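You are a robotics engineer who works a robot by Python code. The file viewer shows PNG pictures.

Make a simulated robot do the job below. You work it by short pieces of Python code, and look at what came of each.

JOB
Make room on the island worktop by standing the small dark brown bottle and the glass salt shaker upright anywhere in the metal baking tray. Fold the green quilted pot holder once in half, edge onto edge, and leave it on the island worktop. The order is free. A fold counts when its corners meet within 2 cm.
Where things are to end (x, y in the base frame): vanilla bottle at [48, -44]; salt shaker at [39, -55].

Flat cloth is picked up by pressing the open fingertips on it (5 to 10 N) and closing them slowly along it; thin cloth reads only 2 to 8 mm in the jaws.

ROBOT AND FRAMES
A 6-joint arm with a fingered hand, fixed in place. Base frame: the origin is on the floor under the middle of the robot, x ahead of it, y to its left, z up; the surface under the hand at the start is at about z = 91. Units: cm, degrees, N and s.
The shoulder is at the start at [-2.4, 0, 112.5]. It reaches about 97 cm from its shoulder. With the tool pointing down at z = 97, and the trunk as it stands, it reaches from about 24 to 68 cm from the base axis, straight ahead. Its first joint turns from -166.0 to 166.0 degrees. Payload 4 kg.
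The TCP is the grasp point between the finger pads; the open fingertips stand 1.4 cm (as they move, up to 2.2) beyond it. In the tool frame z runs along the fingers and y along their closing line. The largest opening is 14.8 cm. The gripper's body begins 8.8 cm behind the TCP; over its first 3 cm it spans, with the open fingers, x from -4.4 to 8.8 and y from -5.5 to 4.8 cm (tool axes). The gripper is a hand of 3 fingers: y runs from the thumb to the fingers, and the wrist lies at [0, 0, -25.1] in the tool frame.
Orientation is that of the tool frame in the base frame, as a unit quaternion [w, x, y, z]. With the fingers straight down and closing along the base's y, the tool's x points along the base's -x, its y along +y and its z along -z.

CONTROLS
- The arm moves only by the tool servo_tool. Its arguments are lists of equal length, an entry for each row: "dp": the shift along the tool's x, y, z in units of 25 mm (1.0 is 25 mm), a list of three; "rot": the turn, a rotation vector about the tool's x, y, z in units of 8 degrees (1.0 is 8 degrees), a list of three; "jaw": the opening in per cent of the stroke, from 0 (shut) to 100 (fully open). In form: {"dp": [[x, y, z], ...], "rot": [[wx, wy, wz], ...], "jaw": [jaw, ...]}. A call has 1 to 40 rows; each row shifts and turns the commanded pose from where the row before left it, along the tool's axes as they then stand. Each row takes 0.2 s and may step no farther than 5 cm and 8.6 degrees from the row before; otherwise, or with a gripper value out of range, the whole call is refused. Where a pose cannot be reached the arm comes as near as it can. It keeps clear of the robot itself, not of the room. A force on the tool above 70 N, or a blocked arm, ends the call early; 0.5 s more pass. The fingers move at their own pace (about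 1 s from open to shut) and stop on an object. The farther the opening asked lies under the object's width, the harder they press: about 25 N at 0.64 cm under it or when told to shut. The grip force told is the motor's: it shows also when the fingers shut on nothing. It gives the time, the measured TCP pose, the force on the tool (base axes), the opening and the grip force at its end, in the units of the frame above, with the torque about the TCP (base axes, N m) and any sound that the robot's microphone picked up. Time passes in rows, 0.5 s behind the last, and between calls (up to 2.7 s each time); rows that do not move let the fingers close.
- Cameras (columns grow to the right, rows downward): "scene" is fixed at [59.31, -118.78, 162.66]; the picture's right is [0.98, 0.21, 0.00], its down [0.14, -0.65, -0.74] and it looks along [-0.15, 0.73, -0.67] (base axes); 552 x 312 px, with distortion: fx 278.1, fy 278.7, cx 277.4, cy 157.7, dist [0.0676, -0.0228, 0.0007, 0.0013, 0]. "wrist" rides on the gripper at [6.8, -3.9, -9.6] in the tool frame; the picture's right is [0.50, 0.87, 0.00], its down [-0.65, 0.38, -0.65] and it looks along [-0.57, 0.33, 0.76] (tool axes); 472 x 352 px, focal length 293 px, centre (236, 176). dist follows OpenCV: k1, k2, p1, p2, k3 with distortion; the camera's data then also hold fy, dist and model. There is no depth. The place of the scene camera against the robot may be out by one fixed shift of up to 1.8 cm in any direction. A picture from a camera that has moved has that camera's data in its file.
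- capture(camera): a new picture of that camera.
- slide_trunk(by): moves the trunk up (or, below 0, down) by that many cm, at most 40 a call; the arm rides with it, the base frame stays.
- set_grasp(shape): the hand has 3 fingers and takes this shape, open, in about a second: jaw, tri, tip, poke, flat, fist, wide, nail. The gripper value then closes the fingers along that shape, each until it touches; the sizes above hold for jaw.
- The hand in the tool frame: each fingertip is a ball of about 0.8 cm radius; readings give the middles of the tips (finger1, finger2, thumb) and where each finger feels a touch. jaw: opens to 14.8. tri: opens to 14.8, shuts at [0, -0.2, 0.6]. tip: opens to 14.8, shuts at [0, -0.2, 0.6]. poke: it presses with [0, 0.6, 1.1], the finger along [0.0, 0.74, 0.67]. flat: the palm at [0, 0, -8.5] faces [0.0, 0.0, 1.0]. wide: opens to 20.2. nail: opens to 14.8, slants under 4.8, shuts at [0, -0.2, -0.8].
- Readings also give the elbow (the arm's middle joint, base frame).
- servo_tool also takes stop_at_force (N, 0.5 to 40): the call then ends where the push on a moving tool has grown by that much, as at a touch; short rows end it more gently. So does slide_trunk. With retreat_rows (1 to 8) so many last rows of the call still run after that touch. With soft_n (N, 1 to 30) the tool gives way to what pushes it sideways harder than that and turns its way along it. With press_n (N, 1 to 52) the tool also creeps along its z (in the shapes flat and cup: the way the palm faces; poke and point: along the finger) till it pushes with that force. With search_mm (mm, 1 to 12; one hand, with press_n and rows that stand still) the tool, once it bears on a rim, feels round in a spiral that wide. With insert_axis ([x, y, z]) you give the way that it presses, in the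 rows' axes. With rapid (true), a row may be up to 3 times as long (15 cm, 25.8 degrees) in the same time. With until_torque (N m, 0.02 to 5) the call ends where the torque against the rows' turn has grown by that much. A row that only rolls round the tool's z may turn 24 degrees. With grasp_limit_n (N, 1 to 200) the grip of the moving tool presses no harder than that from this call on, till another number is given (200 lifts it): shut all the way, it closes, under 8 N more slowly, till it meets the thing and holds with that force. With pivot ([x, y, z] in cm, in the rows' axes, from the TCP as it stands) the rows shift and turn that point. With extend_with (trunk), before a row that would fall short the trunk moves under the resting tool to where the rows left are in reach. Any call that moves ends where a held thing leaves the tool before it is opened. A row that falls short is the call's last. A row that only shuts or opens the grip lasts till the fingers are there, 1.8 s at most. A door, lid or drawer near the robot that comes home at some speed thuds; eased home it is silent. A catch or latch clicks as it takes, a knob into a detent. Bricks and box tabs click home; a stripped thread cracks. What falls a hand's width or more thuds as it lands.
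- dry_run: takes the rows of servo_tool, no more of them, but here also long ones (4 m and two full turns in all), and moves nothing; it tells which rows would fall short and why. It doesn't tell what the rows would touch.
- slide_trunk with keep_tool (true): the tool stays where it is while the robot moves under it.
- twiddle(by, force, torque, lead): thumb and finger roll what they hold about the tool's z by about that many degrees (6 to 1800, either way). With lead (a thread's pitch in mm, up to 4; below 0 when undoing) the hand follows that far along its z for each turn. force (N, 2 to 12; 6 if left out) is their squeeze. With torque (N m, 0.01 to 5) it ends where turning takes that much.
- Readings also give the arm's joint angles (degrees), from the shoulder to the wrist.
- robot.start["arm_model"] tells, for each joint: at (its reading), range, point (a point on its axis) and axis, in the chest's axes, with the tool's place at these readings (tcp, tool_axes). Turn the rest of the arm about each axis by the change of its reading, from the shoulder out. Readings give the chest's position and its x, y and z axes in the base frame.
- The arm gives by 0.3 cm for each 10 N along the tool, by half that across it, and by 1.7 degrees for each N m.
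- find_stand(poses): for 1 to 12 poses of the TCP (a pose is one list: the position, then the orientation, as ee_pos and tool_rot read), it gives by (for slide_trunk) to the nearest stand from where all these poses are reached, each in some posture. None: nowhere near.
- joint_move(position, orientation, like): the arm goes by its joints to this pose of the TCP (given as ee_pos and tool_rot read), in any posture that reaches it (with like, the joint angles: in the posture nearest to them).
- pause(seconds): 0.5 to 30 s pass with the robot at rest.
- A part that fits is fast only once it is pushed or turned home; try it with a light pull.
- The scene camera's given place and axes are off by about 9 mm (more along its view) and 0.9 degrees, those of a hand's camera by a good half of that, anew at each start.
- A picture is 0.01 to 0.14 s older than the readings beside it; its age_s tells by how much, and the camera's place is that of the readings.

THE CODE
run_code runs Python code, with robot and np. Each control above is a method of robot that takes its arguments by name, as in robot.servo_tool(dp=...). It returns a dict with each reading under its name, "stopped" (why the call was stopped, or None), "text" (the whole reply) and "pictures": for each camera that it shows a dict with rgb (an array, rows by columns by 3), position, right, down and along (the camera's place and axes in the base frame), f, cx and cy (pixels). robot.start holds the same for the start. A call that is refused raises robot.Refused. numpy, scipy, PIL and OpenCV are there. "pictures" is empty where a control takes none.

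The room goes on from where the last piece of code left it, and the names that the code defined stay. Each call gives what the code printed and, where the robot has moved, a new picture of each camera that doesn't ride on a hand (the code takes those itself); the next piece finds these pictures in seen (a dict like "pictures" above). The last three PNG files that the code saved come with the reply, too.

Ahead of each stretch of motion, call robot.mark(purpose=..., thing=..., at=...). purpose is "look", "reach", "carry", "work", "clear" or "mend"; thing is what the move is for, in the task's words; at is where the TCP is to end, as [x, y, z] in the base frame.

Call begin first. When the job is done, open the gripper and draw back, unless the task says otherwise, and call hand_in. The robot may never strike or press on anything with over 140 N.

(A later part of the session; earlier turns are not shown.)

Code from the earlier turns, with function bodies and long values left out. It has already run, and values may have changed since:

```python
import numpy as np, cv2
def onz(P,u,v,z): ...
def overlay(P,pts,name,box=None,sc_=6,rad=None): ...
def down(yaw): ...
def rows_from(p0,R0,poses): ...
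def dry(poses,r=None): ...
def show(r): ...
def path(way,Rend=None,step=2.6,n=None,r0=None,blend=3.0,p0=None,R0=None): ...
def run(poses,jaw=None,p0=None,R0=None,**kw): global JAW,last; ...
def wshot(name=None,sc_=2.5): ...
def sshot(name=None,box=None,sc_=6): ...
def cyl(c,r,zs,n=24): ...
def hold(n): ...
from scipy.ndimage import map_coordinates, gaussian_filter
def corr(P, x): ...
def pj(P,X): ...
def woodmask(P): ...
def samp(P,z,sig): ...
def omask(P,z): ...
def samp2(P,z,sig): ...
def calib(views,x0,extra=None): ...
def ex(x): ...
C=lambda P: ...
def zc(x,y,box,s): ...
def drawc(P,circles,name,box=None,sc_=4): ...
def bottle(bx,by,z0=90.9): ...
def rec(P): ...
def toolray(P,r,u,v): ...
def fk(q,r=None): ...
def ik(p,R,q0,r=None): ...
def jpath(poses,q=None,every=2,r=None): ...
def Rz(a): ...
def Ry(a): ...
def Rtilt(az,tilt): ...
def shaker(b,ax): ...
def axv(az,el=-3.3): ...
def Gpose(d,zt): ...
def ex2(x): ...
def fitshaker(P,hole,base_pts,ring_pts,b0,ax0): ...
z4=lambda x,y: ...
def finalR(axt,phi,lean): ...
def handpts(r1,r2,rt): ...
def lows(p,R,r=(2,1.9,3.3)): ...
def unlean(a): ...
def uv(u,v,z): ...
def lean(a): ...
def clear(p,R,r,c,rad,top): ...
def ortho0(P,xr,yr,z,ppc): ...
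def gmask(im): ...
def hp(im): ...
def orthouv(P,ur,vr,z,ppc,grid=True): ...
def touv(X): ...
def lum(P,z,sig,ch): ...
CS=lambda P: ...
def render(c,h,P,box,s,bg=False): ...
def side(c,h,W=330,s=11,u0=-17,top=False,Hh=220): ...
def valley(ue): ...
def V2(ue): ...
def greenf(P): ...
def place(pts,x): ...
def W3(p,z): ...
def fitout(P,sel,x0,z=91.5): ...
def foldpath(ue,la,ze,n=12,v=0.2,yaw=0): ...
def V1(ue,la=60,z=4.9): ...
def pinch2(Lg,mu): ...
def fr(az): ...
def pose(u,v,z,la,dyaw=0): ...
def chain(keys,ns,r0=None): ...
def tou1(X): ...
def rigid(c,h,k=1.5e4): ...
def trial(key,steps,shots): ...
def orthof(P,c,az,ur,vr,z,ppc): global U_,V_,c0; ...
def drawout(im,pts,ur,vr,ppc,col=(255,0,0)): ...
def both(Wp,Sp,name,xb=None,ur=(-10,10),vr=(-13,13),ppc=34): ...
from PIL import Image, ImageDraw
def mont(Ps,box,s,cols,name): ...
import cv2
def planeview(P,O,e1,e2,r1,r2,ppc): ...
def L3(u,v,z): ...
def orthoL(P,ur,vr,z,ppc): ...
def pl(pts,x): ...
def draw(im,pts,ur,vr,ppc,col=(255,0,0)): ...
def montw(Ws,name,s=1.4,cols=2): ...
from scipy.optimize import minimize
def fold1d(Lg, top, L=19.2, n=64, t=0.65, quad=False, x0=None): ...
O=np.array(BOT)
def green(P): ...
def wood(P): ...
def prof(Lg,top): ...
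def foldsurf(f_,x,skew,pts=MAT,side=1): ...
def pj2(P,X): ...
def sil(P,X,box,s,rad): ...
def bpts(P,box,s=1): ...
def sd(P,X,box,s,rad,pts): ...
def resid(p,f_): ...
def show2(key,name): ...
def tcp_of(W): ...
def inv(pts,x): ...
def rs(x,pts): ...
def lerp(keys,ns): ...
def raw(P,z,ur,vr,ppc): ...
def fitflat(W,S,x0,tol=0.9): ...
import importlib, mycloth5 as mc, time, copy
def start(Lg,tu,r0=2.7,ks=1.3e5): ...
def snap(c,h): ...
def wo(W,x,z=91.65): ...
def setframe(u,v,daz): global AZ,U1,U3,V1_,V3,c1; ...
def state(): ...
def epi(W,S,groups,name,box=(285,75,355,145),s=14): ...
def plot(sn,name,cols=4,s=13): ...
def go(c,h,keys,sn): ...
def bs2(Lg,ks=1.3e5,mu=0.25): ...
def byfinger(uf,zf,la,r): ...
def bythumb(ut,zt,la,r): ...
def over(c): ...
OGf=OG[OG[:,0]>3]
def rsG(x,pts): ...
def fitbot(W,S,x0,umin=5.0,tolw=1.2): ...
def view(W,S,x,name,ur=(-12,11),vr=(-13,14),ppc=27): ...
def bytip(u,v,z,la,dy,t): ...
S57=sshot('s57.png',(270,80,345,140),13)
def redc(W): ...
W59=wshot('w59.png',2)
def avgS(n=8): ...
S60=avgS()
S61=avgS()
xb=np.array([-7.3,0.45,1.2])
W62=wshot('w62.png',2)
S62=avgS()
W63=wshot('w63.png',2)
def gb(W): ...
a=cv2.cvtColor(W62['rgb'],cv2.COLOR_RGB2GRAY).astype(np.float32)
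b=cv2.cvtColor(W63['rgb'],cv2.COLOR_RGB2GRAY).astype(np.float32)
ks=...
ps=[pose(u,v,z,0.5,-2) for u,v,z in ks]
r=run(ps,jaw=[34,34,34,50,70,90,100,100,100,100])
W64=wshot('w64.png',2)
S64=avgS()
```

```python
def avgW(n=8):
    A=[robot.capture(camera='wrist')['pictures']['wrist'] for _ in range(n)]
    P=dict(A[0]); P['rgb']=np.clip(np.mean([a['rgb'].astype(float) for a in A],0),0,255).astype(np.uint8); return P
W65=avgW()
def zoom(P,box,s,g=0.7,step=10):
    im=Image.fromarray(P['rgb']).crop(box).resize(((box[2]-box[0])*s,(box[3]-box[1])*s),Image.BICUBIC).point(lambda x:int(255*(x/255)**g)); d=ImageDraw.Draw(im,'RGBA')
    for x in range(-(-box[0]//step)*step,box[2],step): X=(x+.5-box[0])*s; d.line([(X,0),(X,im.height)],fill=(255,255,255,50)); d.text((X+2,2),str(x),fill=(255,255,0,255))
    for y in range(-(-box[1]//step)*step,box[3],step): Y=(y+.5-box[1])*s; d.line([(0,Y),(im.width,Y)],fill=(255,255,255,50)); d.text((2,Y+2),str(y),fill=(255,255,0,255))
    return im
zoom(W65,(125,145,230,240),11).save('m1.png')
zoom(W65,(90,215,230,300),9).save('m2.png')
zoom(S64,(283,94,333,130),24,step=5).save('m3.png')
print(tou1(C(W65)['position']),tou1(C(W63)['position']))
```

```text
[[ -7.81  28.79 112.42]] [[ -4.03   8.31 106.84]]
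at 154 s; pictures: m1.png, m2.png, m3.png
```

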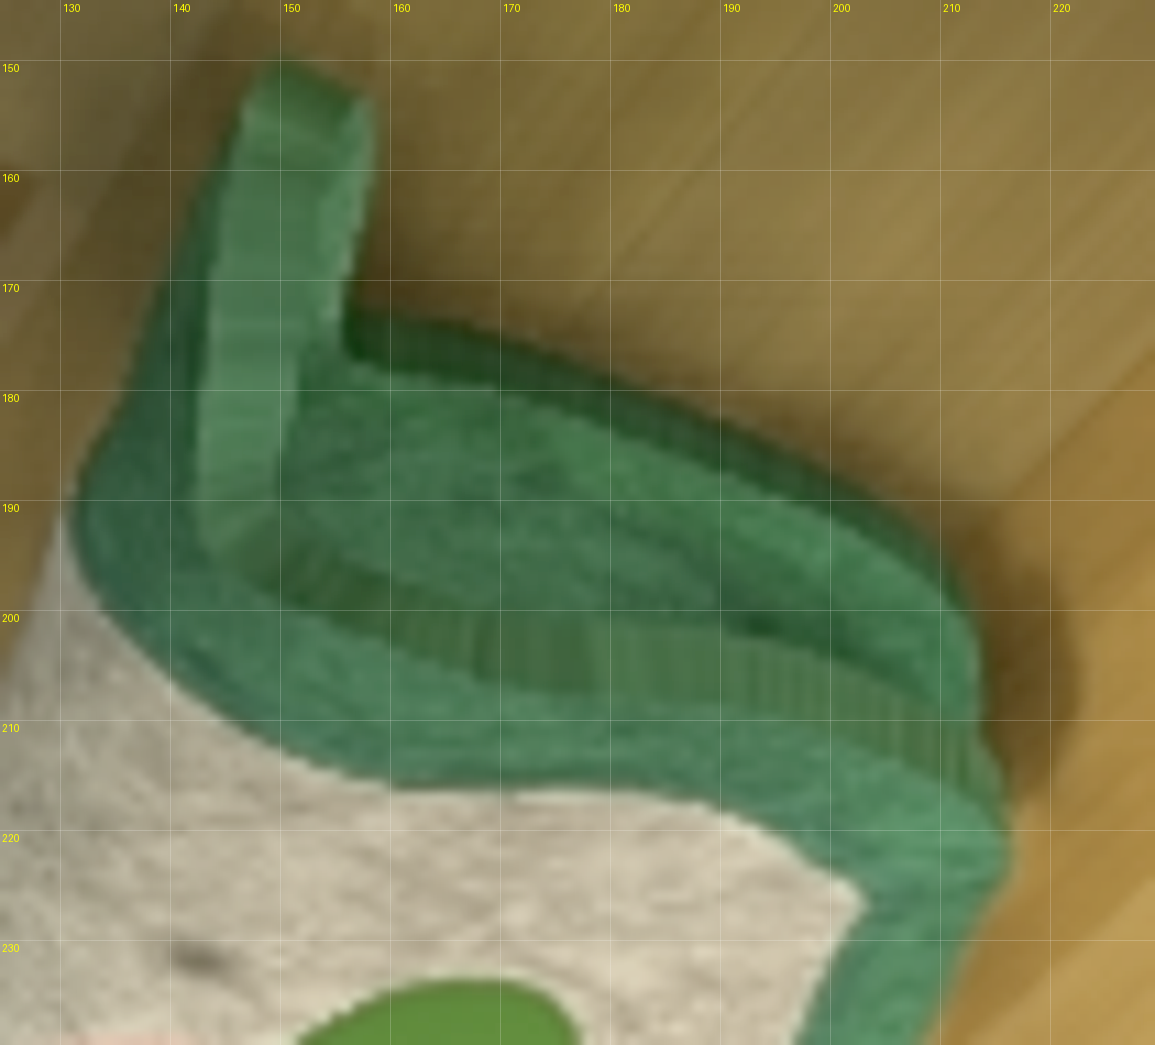

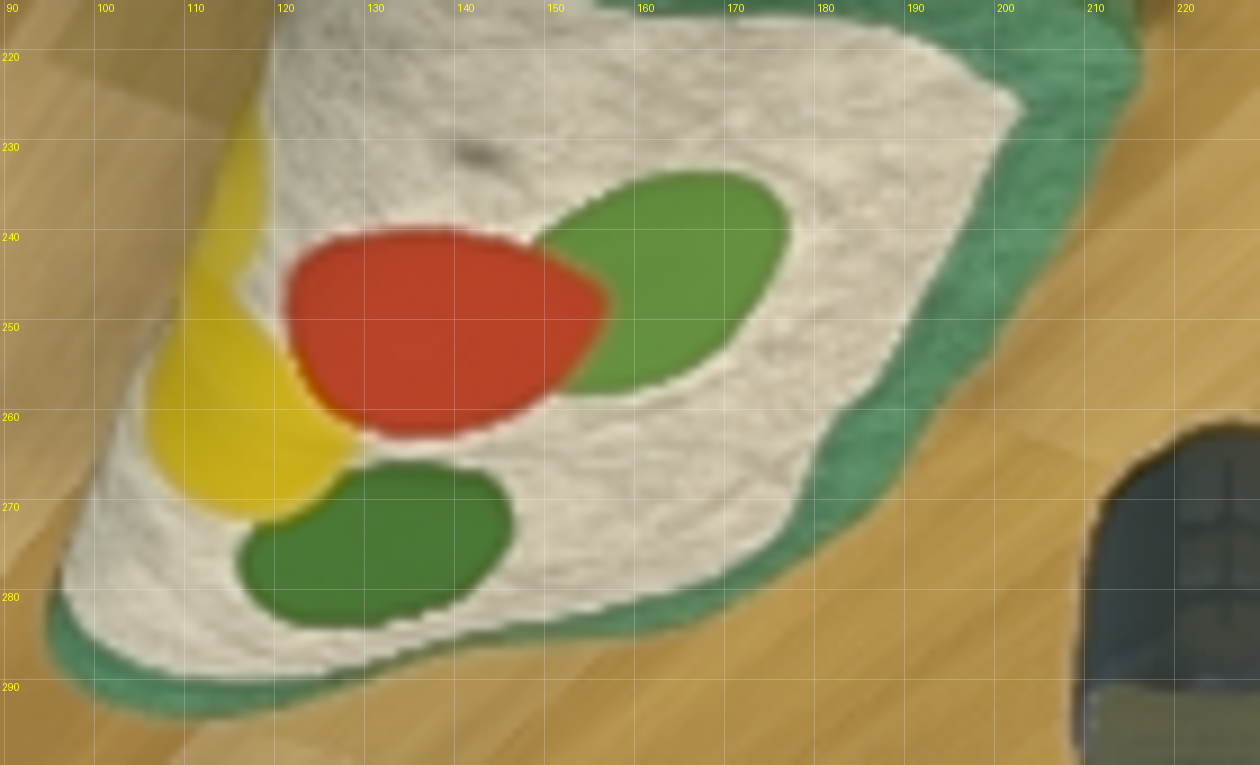

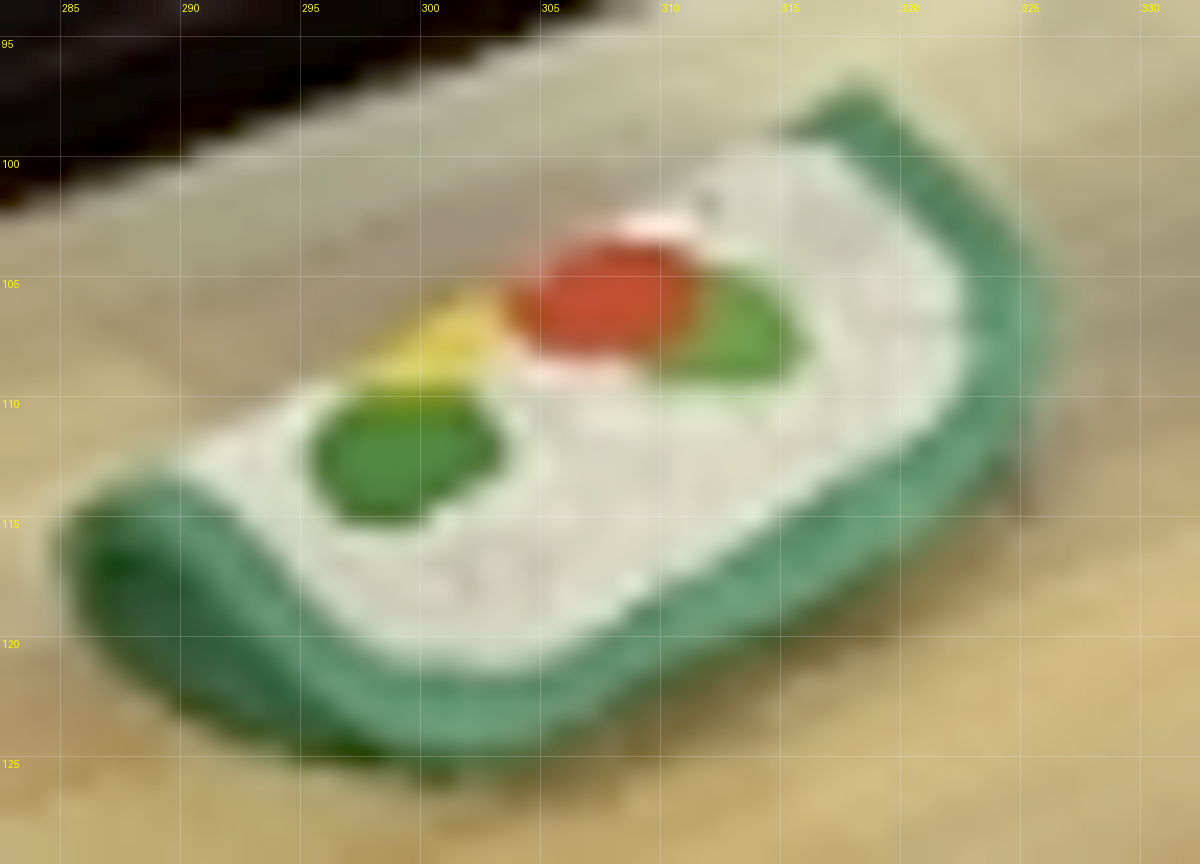

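```python
Wa,Wb=C(W65),C(W63)
def rayL(P,u,v):
    a=tou1(onz(P,u,v,91))[0]; o=tou1(P['position'])[0]; d=a-o; return o,d/np.linalg.norm(d)
def tri2(r1,r2):
    A=np.c_[r1[1],-r2[1]]; t=np.linalg.lstsq(A,r2[0]-r1[0],rcond=None)[0]; p=r1[0]+t[0]*r1[1]; q=r2[0]+t[1]*r2[1]; return (p+q)/2-[0,0,91],np.linalg.norm(p-q)
for nm,a,b in (('innerD',(203,226.5),(316.5,22)),('dot',(142.5,232),(181,4)),('j1',(148.5,241.5),(189,48.5)),('j2',(151.5,258),(189,123.5)),('innerA',(176.5,274.5),(227,186))):
    X,e=tri2(rayL(Wa,*a),rayL(Wb,*b)); print(nm,np.round(X,2),round(e,2), 'scene px',np.round(pj2(CS(S64),L3(X[0],X[1],X[2]+91)[None])[0],1))
# dense stereo along the top layer
ur=(-6,5);vr=(-11,11); zs=np.arange(91.2,95.6,0.1); cost=[]
for z in zs:
    a=raw(Wa,z,ur,vr,12); b=raw(Wb,z,ur,vr,12)
    fa=np.log(a+20); fb=np.log(b+20); fa-=gaussian_filter(fa,(5,5,0)); fb-=gaussian_filter(fb,(5,5,0)); fa=gaussian_filter(fa,(1,1,0)); fb=gaussian_filter(fb,(1,1,0))
    G=lambda x:gaussian_filter(x.sum(2),5)
    cost.append(G(fa*fb)/np.sqrt(G(fa*fa)*G(fb*fb)+1e-12))
cost=np.array(cost); zb=zs[cost.argmax(0)]; cb=cost.max(0)
print('      '+' '.join('%5d'%u for u in range(-5,5)))
for v in range(9,-11,-1): print('%4d  '%v+' '.join(('%5.1f'%(zb[(vr[1]-v)*12,(u-ur[0])*12]-91) if cb[(vr[1]-v)*12,(u-ur[0])*12]>0.85 else '    .') for u in range(-5,5)))
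print('bottom edge (upper rim, h=0.7)',[np.round(tou1(onz(Wa,u,v,91.7))[0][:2],2).tolist() for u,v in ((180,182.5),(190,186.5),(200,191),(206,195),(211,199.5),(213.5,204),(213.5,210))])
print('bottom edge (lower rim, h=0.05)',[np.round(tou1(onz(Wa,u,v,91.05))[0][:2],2).tolist() for u,v in ((180,178.3),(190,182.3),(200,187),(207,191.5),(211,196))])
for h in (1.5,2.0,2.5,3.0):
    print('top upper rim h',h,[np.round(tou1(onz(Wa,u,v,91+h))[0][:2],2).tolist() for u,v in ((190,209),(200,211),(207,214),(213,217),(216,221.5),(214,229))])
    print('   W63 edge',[np.round(tou1(onz(Wb,u,v,91+h))[0][:2],2).tolist() for u,v in ((355,1),(353.5,8),(347,20),(338,35),(322,60))])
```

```text
innerD [0.64 7.38 2.72] 0.03 scene px [322.3 107.7]
dot [-4.54  5.67  4.08] 0.24 scene px [311.6 101.8]
j1 [-3.66  4.41  4.02] 0.09 scene px [311.1 103.7]
j2 [-2.34  1.02  3.49] 0.13 scene px [307.8 108.6]
innerA [ 1.67 -2.67  2.4 ] 0.01 scene px [308.3 117.7]
         -5    -4    -3    -2    -1     0     1     2     3     4
   9      .     .     .     .     .     .     .     .     .     .
   8      .     .     .     .     .     .     .     .     .     .
   7      .     .     .   1.9     .     .   3.9     .     .     .
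   6      .     .   1.9   1.9     .   4.5   3.2     .     .     .
   5      .     .     .     .   3.1   4.3   3.2     .     .     .
   4    4.1   4.1     .     .     .     .   3.7     .     .     .
   3    4.0     .     .     .     .     .   2.9     .     .     .
   2    3.7     .     .   3.2   3.1   3.0     .     .     .     .
   1      .     .   3.5   3.5   3.3   4.4   2.0     .     .     .
   0      .     .     .     .     .     .   3.4   1.6     .     .
  -1      .     .     .     .     .     .   2.3   2.0     .     .
  -2      .     .     .   3.4     .     .   2.3     .     .     .
  -3      .     .     .     .     .     .     .     .     .     .
  -4      .     .     .   2.8   2.7     .     .   1.6   0.9     .
  -5      .     .     .   2.6   2.4     .   1.6   1.5     .     .
  -6      .     .     .     .     .   1.8   1.7     .     .     .
  -7      .     .     .     .     .   1.8     .     .     .     .
  -8    3.5     .     .     .     .     .     .     .     .     .
  -9      .     .     .     .     .     .     .     .     .     .
 -10      .     .     .     .     .     .     .     .     .     .
bottom edge (upper rim, h=0.7) [[-3.12, 10.01], [-2.08, 9.97], [-0.98, 9.87], [-0.23, 9.64], [0.48, 9.29], [0.99, 8.82], [1.38, 8.01]]
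bottom edge (lower rim, h=0.05) [[-3.17, 9.93], [-2.12, 9.9], [-0.99, 9.78], [-0.11, 9.53], [0.52, 9.14]]
top upper rim h 1.5 [[-1.1, 7.87], [-0.1, 8.06], [0.71, 7.97], [1.44, 7.84], [2.03, 7.35], [2.38, 6.15]]
   W63 edge [[2.04, 8.73], [2.17, 8.5], [2.25, 8.0], [2.31, 7.33], [2.38, 6.08]]
top upper rim h 2.0 [[-1.27, 8.39], [-0.3, 8.58], [0.49, 8.49], [1.21, 8.36], [1.78, 7.88], [2.12, 6.72]]
   W63 edge [[1.83, 8.71], [1.96, 8.49], [2.03, 8.01], [2.09, 7.36], [2.16, 6.16]]
top upper rim h 2.5 [[-1.44, 8.92], [-0.49, 9.1], [0.28, 9.02], [0.98, 8.89], [1.53, 8.42], [1.87, 7.29]]
   W63 edge [[1.62, 8.7], [1.74, 8.48], [1.81, 8.02], [1.87, 7.39], [1.94, 6.24]]
top upper rim h 3.0 [[-1.61, 9.44], [-0.69, 9.62], [0.06, 9.54], [0.75, 9.42], [1.29, 8.96], [1.61, 7.85]]
   W63 edge [[1.41, 8.68], [1.53, 8.48], [1.59, 8.03], [1.65, 7.43], [1.71, 6.31]]
at 154 s; pictures: none, as the robot has not moved
```

```python
def chain1d(Lg,n,k,init,t=0.5,L=18.8):
    # n links, quadratic bending; crease near node k; links above keep a distance t from the links below
    a=L/n
    def nodes(p):
        th=p[:-1]; return np.c_[np.r_[0,np.cumsum(np.cos(th))*a],np.r_[0,np.cumsum(np.sin(th))*a]+p[-1]]
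    w=np.ones(n+1); w[0]=w[-1]=.5
    def E(p):
        X=nodes(p); d=np.diff(p[:-1]); e=Lg**3/a*np.sum(1-np.cos(d))+a*np.sum(w*X[:,1])+300*np.sum(np.minimum(X[:,1],0)**2)
        for i in range(n+1):
            for j in range(n):
                if i in (j,j+1) or abs(i-j-.5)>n: continue
                if (i>k)==(j>=k) and abs(i-j-.5)>2: continue
                s=np.clip((X[i]-X[j])@(X[j+1]-X[j])/a/a,0,1); dd=np.linalg.norm(X[i]-X[j]-s*(X[j+1]-X[j]))
                if dd<t: e+=300*(t-dd)**2
        return e
    th=np.zeros(n)
    if init=='sharp': th[k-1]=0; th[k]=np.pi-np.arcsin(t/a); th[k+1:]=np.pi
    else: th=np.clip(((np.arange(n)+.5)*a-k*a+2.5)/5.5,0,1)*3.55
    p=np.r_[th,0.]
    for it in range(40):
        r=minimize(E,p,method='L-BFGS-B',bounds=[(x-.03,x+.03) for x in p],options=dict(maxiter=8)); 
        if np.abs(r.x-p).max()<1e-4: break
        p=r.x
    X=nodes(p); return X,np.degrees(np.diff(p[:-1]))
t0=time.time()
for n,k in ((9,4),(11,5)):
    for Lg in (3.3,3.8):
        for init in ('smooth','sharp'):
            X,d=chain1d(Lg,n,k,init); print(n,Lg,init,'h %.1f tip (%.1f,%.1f)'%(X[:,1].max(),X[-1,0],X[-1,1]),np.round(d).astype(int).tolist(),round(time.time()-t0))
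```

```text
9 3.3 smooth h 0.5 tip (-2.0,0.2) [0, 0, 3, 166, 10, 0, 0, 7] 10
9 3.3 sharp h 0.5 tip (-2.0,0.3) [0, 0, 1, 166, 13, 0, 0, 6] 16
9 3.8 smooth h 0.5 tip (-2.1,0.3) [0, 0, 4, 166, 10, 0, 0, 5] 26
9 3.8 sharp h 0.5 tip (-2.0,0.3) [0, 0, 2, 166, 12, 1, 0, 4] 31
11 3.3 smooth h 0.7 tip (-1.7,0.3) [0, 0, 0, 10, 158, 13, 3, -2, -2, 6] 44
11 3.3 sharp h 0.5 tip (-1.7,0.4) [0, 0, 0, 4, 163, 12, 2, -1, 0, 3] 54
11 3.8 smooth h 2.8 tip (-1.1,-0.0) [0, 0, 5, 43, 85, 43, 21, 8, 2, 0] 63
11 3.8 sharp h 0.5 tip (-1.7,0.4) [0, 0, 0, 5, 163, 11, 2, -1, 0, 2] 70
at 154 s; pictures: none, as the robot has not moved
```

```python
Sc=CS(S64); box=(305,93,331,118); s=40
im=Image.fromarray(S64['rgb']).crop(box).resize(((box[2]-box[0])*s,(box[3]-box[1])*s),Image.BICUBIC); d=ImageDraw.Draw(im)
T=lambda q:((q[0]+.5-box[0])*s,(q[1]+.5-box[1])*s)
rim=((150,199.5),(160,203.5),(170,206.5),(180,208),(190,209),(200,211),(207,214),(213,217),(216,221.5),(214,229),(208,240))
inner=((150,213.5),(160,216),(175,216.5),(188,217.5),(196,220.5),(203,226.5),(198,235))
for h,col in zip((2.0,2.5,3.0,3.5,4.0),[(255,0,0),(255,255,0),(0,255,255),(255,0,255),(0,0,255)]):
    q=pj2(Sc,np.array([onz(Wa,u,v,91+h) for u,v in rim])); pts=[T(x) for x in q]; d.line(pts,fill=col); d.text(pts[0],str(h),fill=col)
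    for i,(x,y) in enumerate(pts): d.ellipse([x-2,y-2,x+2,y+2],fill=col); d.text((x+3,y),str(i),fill=col)
for X in ((0.64,7.38,2.72),(-4.54,5.67,4.08),(-3.66,4.41,4.02),(-2.34,1.02,3.49)):
    x,y=T(pj2(Sc,L3(X[0],X[1],91+X[2])[None])[0]); d.ellipse([x-4,y-4,x+4,y+4],outline=(0,0,0))
im.save('m1.png')
im=Image.fromarray(S64['rgb']).crop(box).resize(((box[2]-box[0])*s,(box[3]-box[1])*s),Image.BICUBIC); d=ImageDraw.Draw(im)
for h,col in zip((2.0,2.5,3.0,3.5,4.0),[(255,0,0),(255,255,0),(0,255,255),(255,0,255),(0,0,255)]):
    q=pj2(Sc,np.array([onz(Wa,u,v,91+h) for u,v in inner])); pts=[T(x) for x in q]; d.line(pts,fill=col); d.text(pts[0],str(h),fill=col)
    for i,(x,y) in enumerate(pts): d.ellipse([x-2,y-2,x+2,y+2],fill=col); d.text((x+3,y),str(i),fill=col)
im.save('m2.png')
mont([S57,S60,S62,S64],(305,93,331,118),14,4,'m3.png')
```

```text
at 154 s; pictures: m1.png, m2.png, m3.png
```

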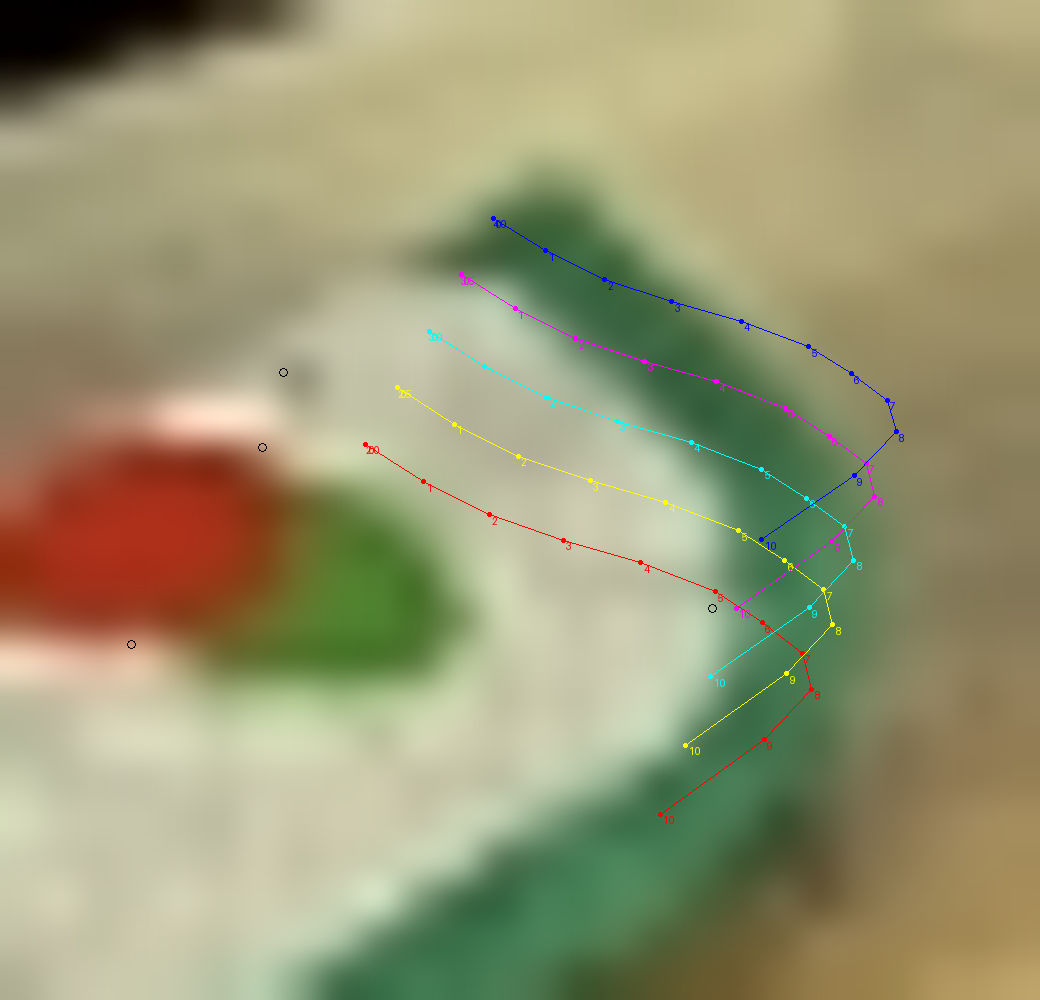

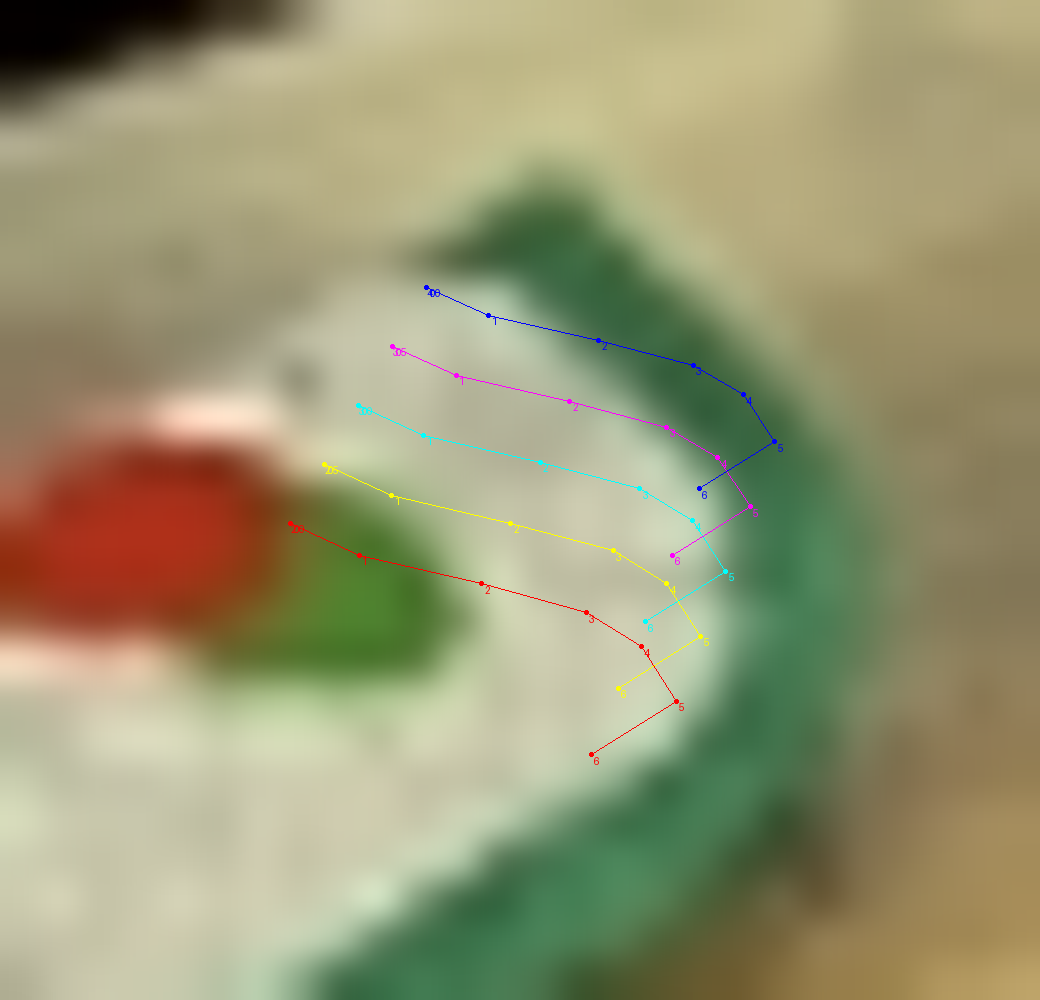

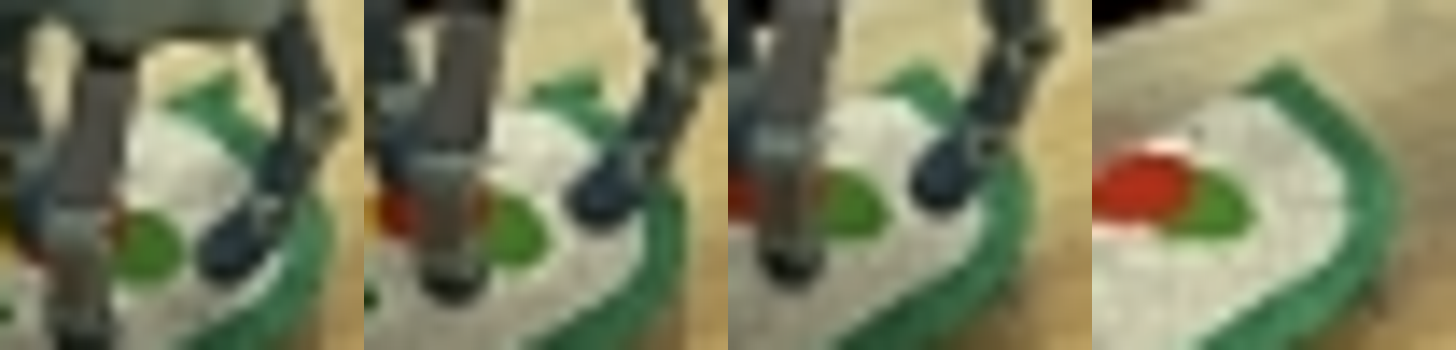

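```python
box=(289,110,315,130); s=40
def ov(P,pts_,hs,name,S=S64,off=(0.45,0.25)):
    Sc=CS(S); im=Image.fromarray(S['rgb']).crop(box).resize(((box[2]-box[0])*s,(box[3]-box[1])*s),Image.BICUBIC).point(lambda x:int(255*(x/255)**0.75)); d=ImageDraw.Draw(im)
    for pp in pts_:
      for h,col in zip(hs,[(255,0,0),(255,255,0),(0,255,255),(255,0,255),(0,0,255)]):
        X=np.array([onz(P,u,v,91+h) for u,v in pp]); q=pj2(Sc,X)+off; pts=[((a+.5-box[0])*s,(b+.5-box[1])*s) for a,b in q]; d.line(pts,fill=col); d.text(pts[0],str(h),fill=col)
        for i,(x,y) in enumerate(pts): d.ellipse([x-2,y-2,x+2,y+2],fill=col); d.text((x+3,y),str(i),fill=col)
        print(h,np.round(tou1(X)[:,:2],2).tolist())
    q=pj2(Sc,np.array([L3(u,v,91.05) for u,v in pl(OGf,xb)[::8]]))+off
    for a,b in q: x,y=(a+.5-box[0])*s,(b+.5-box[1])*s; d.ellipse([x-1.5,y-1.5,x+1.5,y+1.5],fill=(255,255,255))
    im.save(name)
zoom(W63,(140,150,270,240),9).save('m2.png')
inn=((238,165),(233,177),(226,189),(216,199),(205,205),(190,209),(170,212))
out=((252,175),(243,190),(232,202),(220,211),(205,219),(190,221),(170,222))
ov(Wb,[inn,out],(0.6,1.2,1.8,2.4),'m1.png')
```

```text
0.6 [[2.22, -2.11], [2.41, -3.2], [2.5, -4.42], [2.3, -5.65], [1.84, -6.59], [1.01, -7.49], [-0.22, -8.47]]
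1.2 [[1.97, -1.7], [2.16, -2.74], [2.24, -3.92], [2.05, -5.1], [1.61, -6.0], [0.81, -6.86], [-0.37, -7.81]]
1.8 [[1.73, -1.29], [1.91, -2.29], [1.98, -3.42], [1.8, -4.55], [1.38, -5.41], [0.61, -6.24], [-0.52, -7.15]]
2.4 [[1.48, -0.88], [1.65, -1.84], [1.73, -2.92], [1.55, -4.0], [1.14, -4.83], [0.41, -5.62], [-0.67, -6.49]]
0.6 [[3.49, -2.45], [3.63, -3.96], [3.49, -5.4], [3.13, -6.68], [2.49, -8.02], [1.53, -8.76], [0.18, -9.56]]
1.2 [[3.2, -2.02], [3.33, -3.48], [3.2, -4.86], [2.85, -6.09], [2.23, -7.38], [1.31, -8.09], [0.01, -8.86]]
1.8 [[2.9, -1.6], [3.03, -3.0], [2.9, -4.32], [2.57, -5.5], [1.97, -6.74], [1.09, -7.42], [-0.16, -8.16]]
2.4 [[2.6, -1.18], [2.72, -2.51], [2.61, -3.78], [2.28, -4.91], [1.72, -6.1], [0.87, -6.75], [-0.32, -7.45]]
at 154 s; pictures: m2.png, m1.png
```

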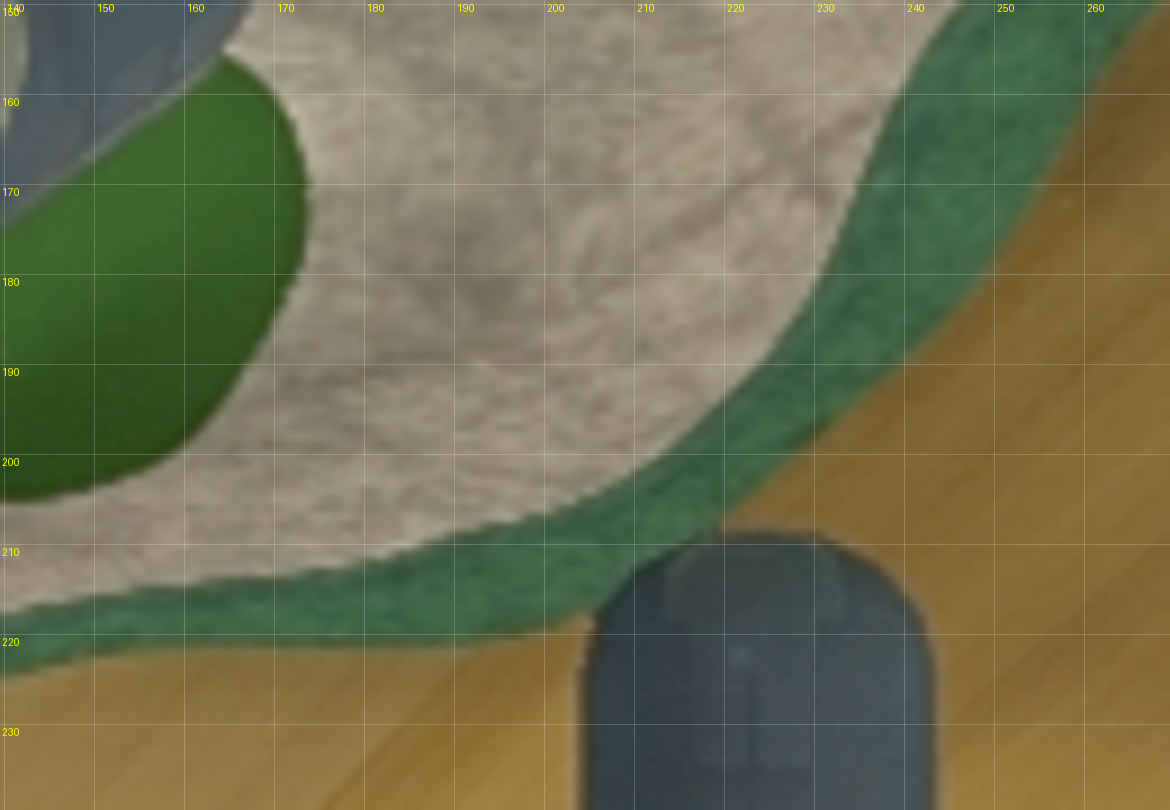

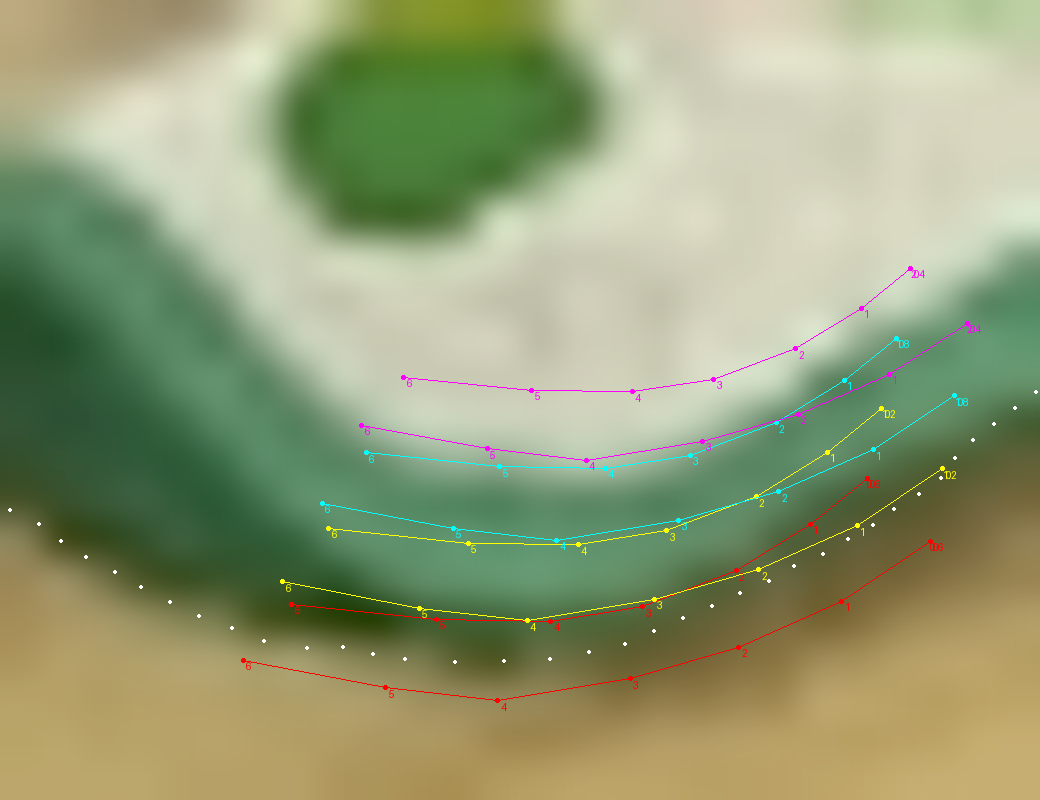

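```python
box=(311,99,332,120); s=32
def rimpts(W,ys):
    m=green(W); out=[];inn=[]
    for y in ys:
        xs=np.nonzero(m[y,270:400])[0]+270; x1=xs.max(); x0=x1
        while m[y,x0-1]: x0-=1
        out.append((x1+.5,y)); inn.append((x0-.5,y))
    return inn,out
ims=[]
for W,S in ((W59,S60),(W63,S64)):
    inn,out=rimpts(W,(1,12,24,45,70,95))
    ov(C(W),[out],(1.0,1.5,2.0,2.5,3.0),'a.png',S=S); ims.append(Image.open('a.png').copy())
M=Image.new('RGB',(ims[0].width*2,ims[0].height))
for i,im in enumerate(ims): M.paste(im,(i*im.width,0))
M.save('m1.png')
```

```text
1.0 [[3.3, 8.68], [3.41, 8.25], [3.5, 7.74], [3.54, 6.71], [3.65, 5.4], [3.93, 4.01]]
1.5 [[3.09, 8.67], [3.2, 8.25], [3.29, 7.76], [3.32, 6.77], [3.44, 5.5], [3.7, 4.16]]
2.0 [[2.89, 8.66], [2.98, 8.26], [3.08, 7.78], [3.11, 6.82], [3.22, 5.6], [3.47, 4.3]]
2.5 [[2.68, 8.65], [2.77, 8.26], [2.86, 7.81], [2.89, 6.88], [3.0, 5.7], [3.25, 4.45]]
3.0 [[2.47, 8.64], [2.56, 8.27], [2.65, 7.83], [2.68, 6.94], [2.78, 5.8], [3.02, 4.6]]
1.0 [[2.28, 8.75], [2.42, 8.34], [2.52, 7.83], [2.56, 6.79], [2.73, 5.5], [3.01, 4.1]]
1.5 [[2.06, 8.74], [2.21, 8.34], [2.3, 7.84], [2.34, 6.84], [2.5, 5.59], [2.77, 4.24]]
2.0 [[1.85, 8.72], [1.99, 8.34], [2.08, 7.86], [2.11, 6.89], [2.27, 5.69], [2.54, 4.38]]
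2.5 [[1.64, 8.71], [1.77, 8.33], [1.86, 7.88], [1.89, 6.94], [2.04, 5.78], [2.3, 4.53]]
3.0 [[1.43, 8.69], [1.55, 8.33], [1.64, 7.89], [1.67, 6.99], [1.82, 5.87], [2.06, 4.67]]
at 154 s; pictures: a.png, m1.png
```

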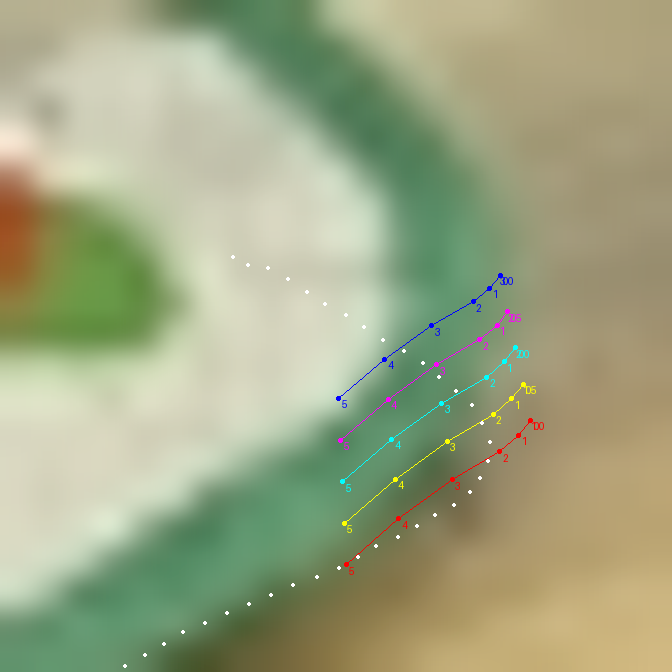

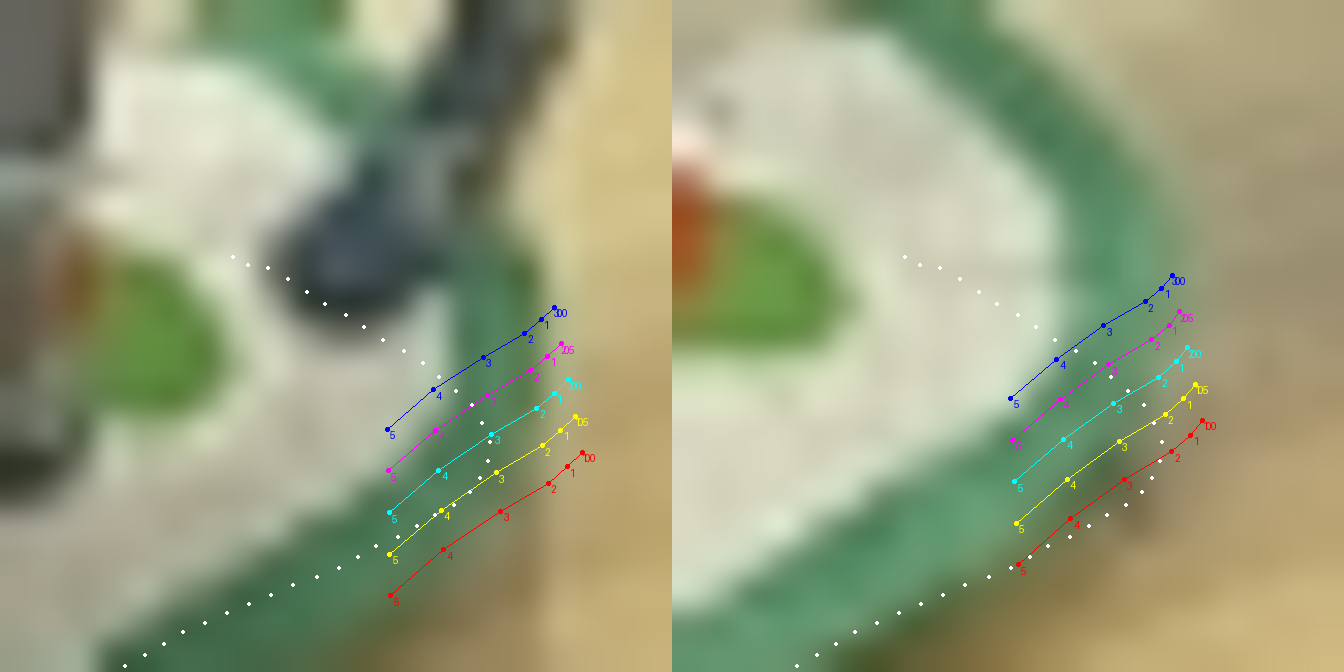

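```python
src='''
import numpy as np, scipy.sparse as sp, cv2
from scipy.spatial import Delaunay, cKDTree
from scipy.optimize import minimize
from scipy.ndimage import gaussian_filter1d, distance_transform_edt as edt, map_coordinates
def cr(a,b): return np.stack([a[:,1]*b[:,2]-a[:,2]*b[:,1],a[:,2]*b[:,0]-a[:,0]*b[:,2],a[:,0]*b[:,1]-a[:,1]*b[:,0]],1)
def dt_(a,b): return np.einsum('ij,ij->i',a,b)
class Sheet:
    def __init__(s,O,Lg,a=1.25,w0=None,Y=2400,quad=False):
        O=gaussian_filter1d(O,10,axis=0,mode='wrap'); s.O=O
        m=np.zeros((640,640),np.uint8); cv2.fillPoly(m,[np.round((O+16)*20).astype(np.int32)],1); s.SD=(edt(1-m)-edt(m))/20
        L=np.r_[0,np.cumsum(np.linalg.norm(np.diff(np.vstack([O,O[:1]]),axis=0),axis=1))]; t=np.linspace(0,L[-1],int(L[-1]/a),endpoint=False)
        Bd=np.c_[np.interp(t,L[:-1],O[:,0]),np.interp(t,L[:-1],O[:,1])]
        G=np.array([(i*a*.866,(j+.5*(i%2))*a) for i in range(-14,15) for j in range(-14,15)]); G=G[s.sd(G)<-0.6*a]
        s.mat=P=np.vstack([Bd,G]); s.tri=Delaunay(P); T=s.tri.simplices; T=T[s.sd(P[T].mean(1))<-0.15]
        e1=P[T[:,1]]-P[T[:,0]];e2=P[T[:,2]]-P[T[:,0]];ar=(e1[:,0]*e2[:,1]-e1[:,1]*e2[:,0])/2; T=T[np.abs(ar)>0.1]; ar=np.abs(ar)[np.abs(ar)>0.1]; s.T=T; N=len(P)
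        s.w=np.bincount(T.ravel(),np.repeat(ar/3,3),N); E={}
        for t in T:
            for k in range(3): E.setdefault(tuple(sorted((t[k],t[(k+1)%3]))),[]).append(t[(k+2)%3])
        s.E=np.array(list(E)); s.H=np.array([(o[0],o[1],e[0],e[1]) for e,o in E.items() if len(o)==2])
        x=np.c_[P,np.zeros(N) if w0 is None else w0(P)]; s.L0=np.linalg.norm(x[s.E[:,0]]-x[s.E[:,1]],axis=1); s.th0=s.ang(x)[0]; s.rest=x
        x1,x2,x3,x4=[x[s.H[:,k]] for k in range(4)];e=x4-x3;A=(np.linalg.norm(cr(x1-x3,e),axis=1)+np.linalg.norm(cr(x2-x3,e),axis=1))/2
        s.kb0=dt_(e,e)/A; s.Lg=Lg; s.ks=Y; s.quad=quad
        ne=len(s.E);s.D=sp.csr_matrix((np.r_[np.ones(ne),-np.ones(ne)],(np.r_[s.E[:,0],s.E[:,1]],np.r_[np.arange(ne),np.arange(ne)])),shape=(N,ne));s.DT=s.D.T.tocsr()
        nh=len(s.H);s.S=sp.csr_matrix((np.ones(4*nh),(s.H.T.ravel(),np.arange(4*nh))),shape=(N,4*nh))
    def sd(s,Q): return map_coordinates(s.SD,[(Q[:,1]+16)*20,(Q[:,0]+16)*20],order=1,mode='nearest')
    def W(s,Q):
        Q=np.atleast_2d(np.array(Q,float)); k=cKDTree(s.mat[s.T].mean(1)).query(Q)[1]; T=s.T[k]; A=np.concatenate([s.mat[T],np.ones((len(Q),3,1))],2).transpose(0,2,1)
        b=np.linalg.solve(A,np.c_[Q,np.ones(len(Q))][...,None])[...,0]
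        return sp.csr_matrix((b.ravel(),(np.repeat(np.arange(len(Q)),3),T.ravel())),shape=(len(Q),len(s.mat)))
    def ang(s,x):
        H=s.H;x1,x2,x3,x4=x[H[:,0]],x[H[:,1]],x[H[:,2]],x[H[:,3]];e=x4-x3;el=np.sqrt(dt_(e,e))
        N1=cr(x1-x3,x1-x4);N2=cr(x2-x4,x2-x3);a1=dt_(N1,N1);a2=dt_(N2,N2)
        th=np.arctan2(dt_(cr(N1,N2),e)/el,dt_(N1,N2));N1/=a1[:,None];N2/=a2[:,None]
        u1=N1*el[:,None];u2=N2*el[:,None];u3=N1*(dt_(x1-x4,e)/el)[:,None]+N2*(dt_(x2-x4,e)/el)[:,None]
        return th,(u1,u2,u3,-u1-u2-u3)
    def setup(s,f,sign):
        # f: material direction from the bottom half to the top half; bottom lies with its edge toward +x; sign +1: printed side outside
        s.f=np.array(f,float); s.g=np.array([-s.f[1],s.f[0]])*sign
        s.flat=lambda Q:np.c_[-(Q@s.f),Q@s.g]
        G=np.array([(i*.45,j*.45) for i in range(-30,31) for j in range(-30,31)]); G=G[(s.sd(G)<-0.15)&(G@s.f>4.5)]; s.Wt=s.W(G); s.WtT=s.Wt.T.tocsr(); s.Gt=G
        s.fix=np.nonzero(s.mat@s.f<-7)[0]
    def init(s,prof,c):
        d=s.mat@s.f; S=np.linspace(0,19.4,len(prof['x']))-9.7+c; X=prof['x'];Z=prof['z'];ds=S[1]-S[0]
        S=np.r_[S[0]-5,S,S[-1]+5];X=np.r_[X[0]-5,X,X[-1]+(X[-1]-X[-2])/ds*5];Z=np.r_[Z[0],Z,Z[-1]]
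        s.x=np.c_[-(S[1]+np.interp(d,S,X)),s.mat@s.g,np.interp(d,S,Z)+.25]
    def solve(s,pin,pos,it=2500,kp=60):
        Wp=s.W(pin); WpT=Wp.T.tocsr(); pos=np.atleast_2d(np.array(pos,float)); kb=s.kb0*s.Lg**3; fx=s.flat(s.mat[s.fix])
        def E(p):
            x=p.reshape(-1,3); d=s.DT@x;L=np.sqrt(dt_(d,d));r=L-s.L0;e=.5*s.ks*r@r;g=s.D@(d*(s.ks*r/L)[:,None])
            th,U=s.ang(x);dt=th-s.th0
            if s.quad: e+=kb@(1-np.cos(dt));c=kb*np.sin(dt)
            else: e+=.5*kb@(dt*dt);c=kb*dt
            g-=s.S@np.concatenate([c[:,None]*u for u in U])
            e+=s.w@x[:,2];g[:,2]+=s.w;pen=np.minimum(x[:,2]-.25,0);e+=.5*600*pen@pen;g[:,2]+=600*pen
            r=x[s.fix,:2]-fx;e+=.5*30*(r*r).sum();g[s.fix,:2]+=30*r
            P=s.Wt@x;Q=np.outer(-P[:,0],s.f)+np.outer(P[:,1],s.g)
            if 'fl' not in st: st['fl']=.25+.55/(1+np.exp((s.sd(Q)-0.1)/.12))
            pen=np.minimum(P[:,2]-st['fl'],0);e+=.5*150*pen@pen;g[:,2]+=s.WtT@(150*pen);st['N']=-150*pen
            r=(Wp@x)[:,:2]-pos;r=np.nan_to_num(r);e+=.5*kp*(r*r).sum();g[:,:2]+=WpT@(kp*r);st['F']=-kp*r
            return e,g.ravel()
        for k in range(4):
            st={};r=minimize(E,s.x.ravel(),jac=True,method='L-BFGS-B',options=dict(maxiter=it//4,maxfun=it,maxcor=20,ftol=1e-15,gtol=1e-4));s.x=r.x.reshape(-1,3)
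        s.N=st['N'];s.F=st['F'];s.e=r.fun;s.gn=np.abs(r.jac).max()
'''
open('mysheet.py','w').write(src)
import mysheet as ms; importlib.reload(ms)
CO=dict(A=(8.8,-8.2),B=(-8.4,-7.85),C=(-8.9,8.4),D=(7.8,9.15))
def rep(s,pairs=('AB','DC')):
    X={k:(s.W([np.array(v)*0.975])@s.x)[0] for k,v in CO.items()}; o=''
    for a,b in pairs: dd=X[a]-X[b]; o+=' %s-%s %s %.2f'%(a,b,np.round(dd,2),np.linalg.norm(dd))
    y=s.x[:,1]; hs=[round(float(s.x[np.abs(y-v)<1.3,2].max()+.36),2) for v in (-8,0.5,8.5)]
    cy=(s.N@(s.Wt@s.x)[:,1])/max(s.N.sum(),1e-9)
    return o+' hump %s N %.1f at v=%.1f F %s gn %.2f'%(hs,s.N.sum(),cy,np.round(s.F.sum(0),1),s.gn)
t0=time.time()
for Lg in (3.2,3.5):
    sh=ms.Sheet(O,Lg); sh.setup((1,0),1); sh.init(prof(3.3,1),-0.1)
    sh.solve([(9.3,-3.5)],[(10.25,-3.5)]); print(Lg,len(sh.mat),rep(sh),round(time.time()-t0))
```

```text
3.2 290  A-B [ 1.05 -0.29  0.25] 1.12 D-C [-0.36  0.78  1.02] 1.33 hump [3.69, 3.73, 3.96] N 16.9 at v=-0.5 F [13.4 -3.3] gn 0.00 3
3.5 290  A-B [ 1.05 -0.34  0.31] 1.15 D-C [-0.22  0.72  1.25] 1.45 hump [3.9, 3.99, 4.27] N 0.0 at v=0.0 F [13.4  0. ] gn 0.00 4
at 154 s; pictures: none, as the robot has not moved
```

```python
def mk(Lg,Ab,At,Ad,quad=False):
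    w0=lambda P:Ab*np.exp(-((P[:,0]+.7)/3)**2)*np.exp(-(P[:,1]+9.5)/5)-At*np.exp(-((P[:,0]+.7)/3.5)**2)*np.exp(np.minimum(P[:,1]-10,0)/5)+Ad*np.exp(-np.hypot(P[:,0]-8,P[:,1]-9.3)/2.5)
    sh=ms.Sheet(O,Lg,w0=w0,quad=quad); sh.setup((1,0),1); sh.init(prof(3.3,1),-0.1); return sh
t0=time.time(); models={}
for prm in ((3.3,1.0,0,0.4),(3.3,1.2,0.8,0.4),(3.5,1.8,0.5,0.4),(3.3,0.8,1.5,0.3)):
    sh=mk(*prm); sh.solve([(9.3,-3.5)],[(10.0,-3.4)]); print(prm,rep(sh),round(time.time()-t0)); models[prm]=sh
```

```text
(3.3, 1.0, 0, 0.4)  A-B [ 0.9  -0.18  0.3 ] 0.97 D-C [-0.66  0.85  1.52] 1.86 hump [3.46, 3.75, 4.1] N 21.1 at v=-1.0 F [12.6 -4.1] gn 0.00 2
(3.3, 1.2, 0.8, 0.4)  A-B [ 0.9  -0.15  0.28] 0.95 D-C [-0.72  0.84  1.82] 2.13 hump [3.37, 3.82, 4.38] N 19.9 at v=-1.3 F [15.2 -6.1] gn 0.00 5
(3.5, 1.8, 0.5, 0.4)  A-B [ 0.96 -0.21  0.21] 1.01 D-C [-0.52  0.77  1.9 ] 2.11 hump [3.32, 3.91, 4.54] N 12.0 at v=-4.9 F [10.5 -2.2] gn 0.00 8
(3.3, 0.8, 1.5, 0.3)  A-B [ 0.85 -0.16  0.3 ] 0.92 D-C [-0.77  0.82  1.92] 2.23 hump [3.47, 3.96, 4.64] N 19.0 at v=-1.2 F [17.5 -5.6] gn 0.00 11
at 154 s; pictures: none, as the robot has not moved
```

```python
s_=open('mysheet.py').read().replace("st['fl']=.25+.55/","st['fl']=.25+.85/"); open('mysheet.py','w').write(s_); importlib.reload(ms)
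t0=time.time()
for prm in ((3.4,1.6,0.8,0.5),):
    base=mk(*prm); base.solve([(9.3,-3.5)],[(9.85,-3.35)]); print(prm,rep(base))
    for du in (0,0.4,0.8):
        sh=copy.deepcopy(base)
        for dv in (0,-0.4,-0.8,-1.2):
            sh.solve([(9.3,-3.5)],[(9.85+du,-3.35+dv)]); print(du,dv,rep(sh),round(time.time()-t0))
```

```text
Traceback (most recent call last):
  File "code132", line 1, in <module>
    s_=open('mysheet.py').read().replace("st['fl']=.25+.55/","st['fl']=.25+.85/"); open('mysheet.py','w').write(s_); importlib.reload(ms)
                                                                                                                     ~~~~~~~~~~~~~~~~^^^^
ImportError: module mysheet not in sys.modules
at 154 s; pictures: none, as the robot has not moved
```

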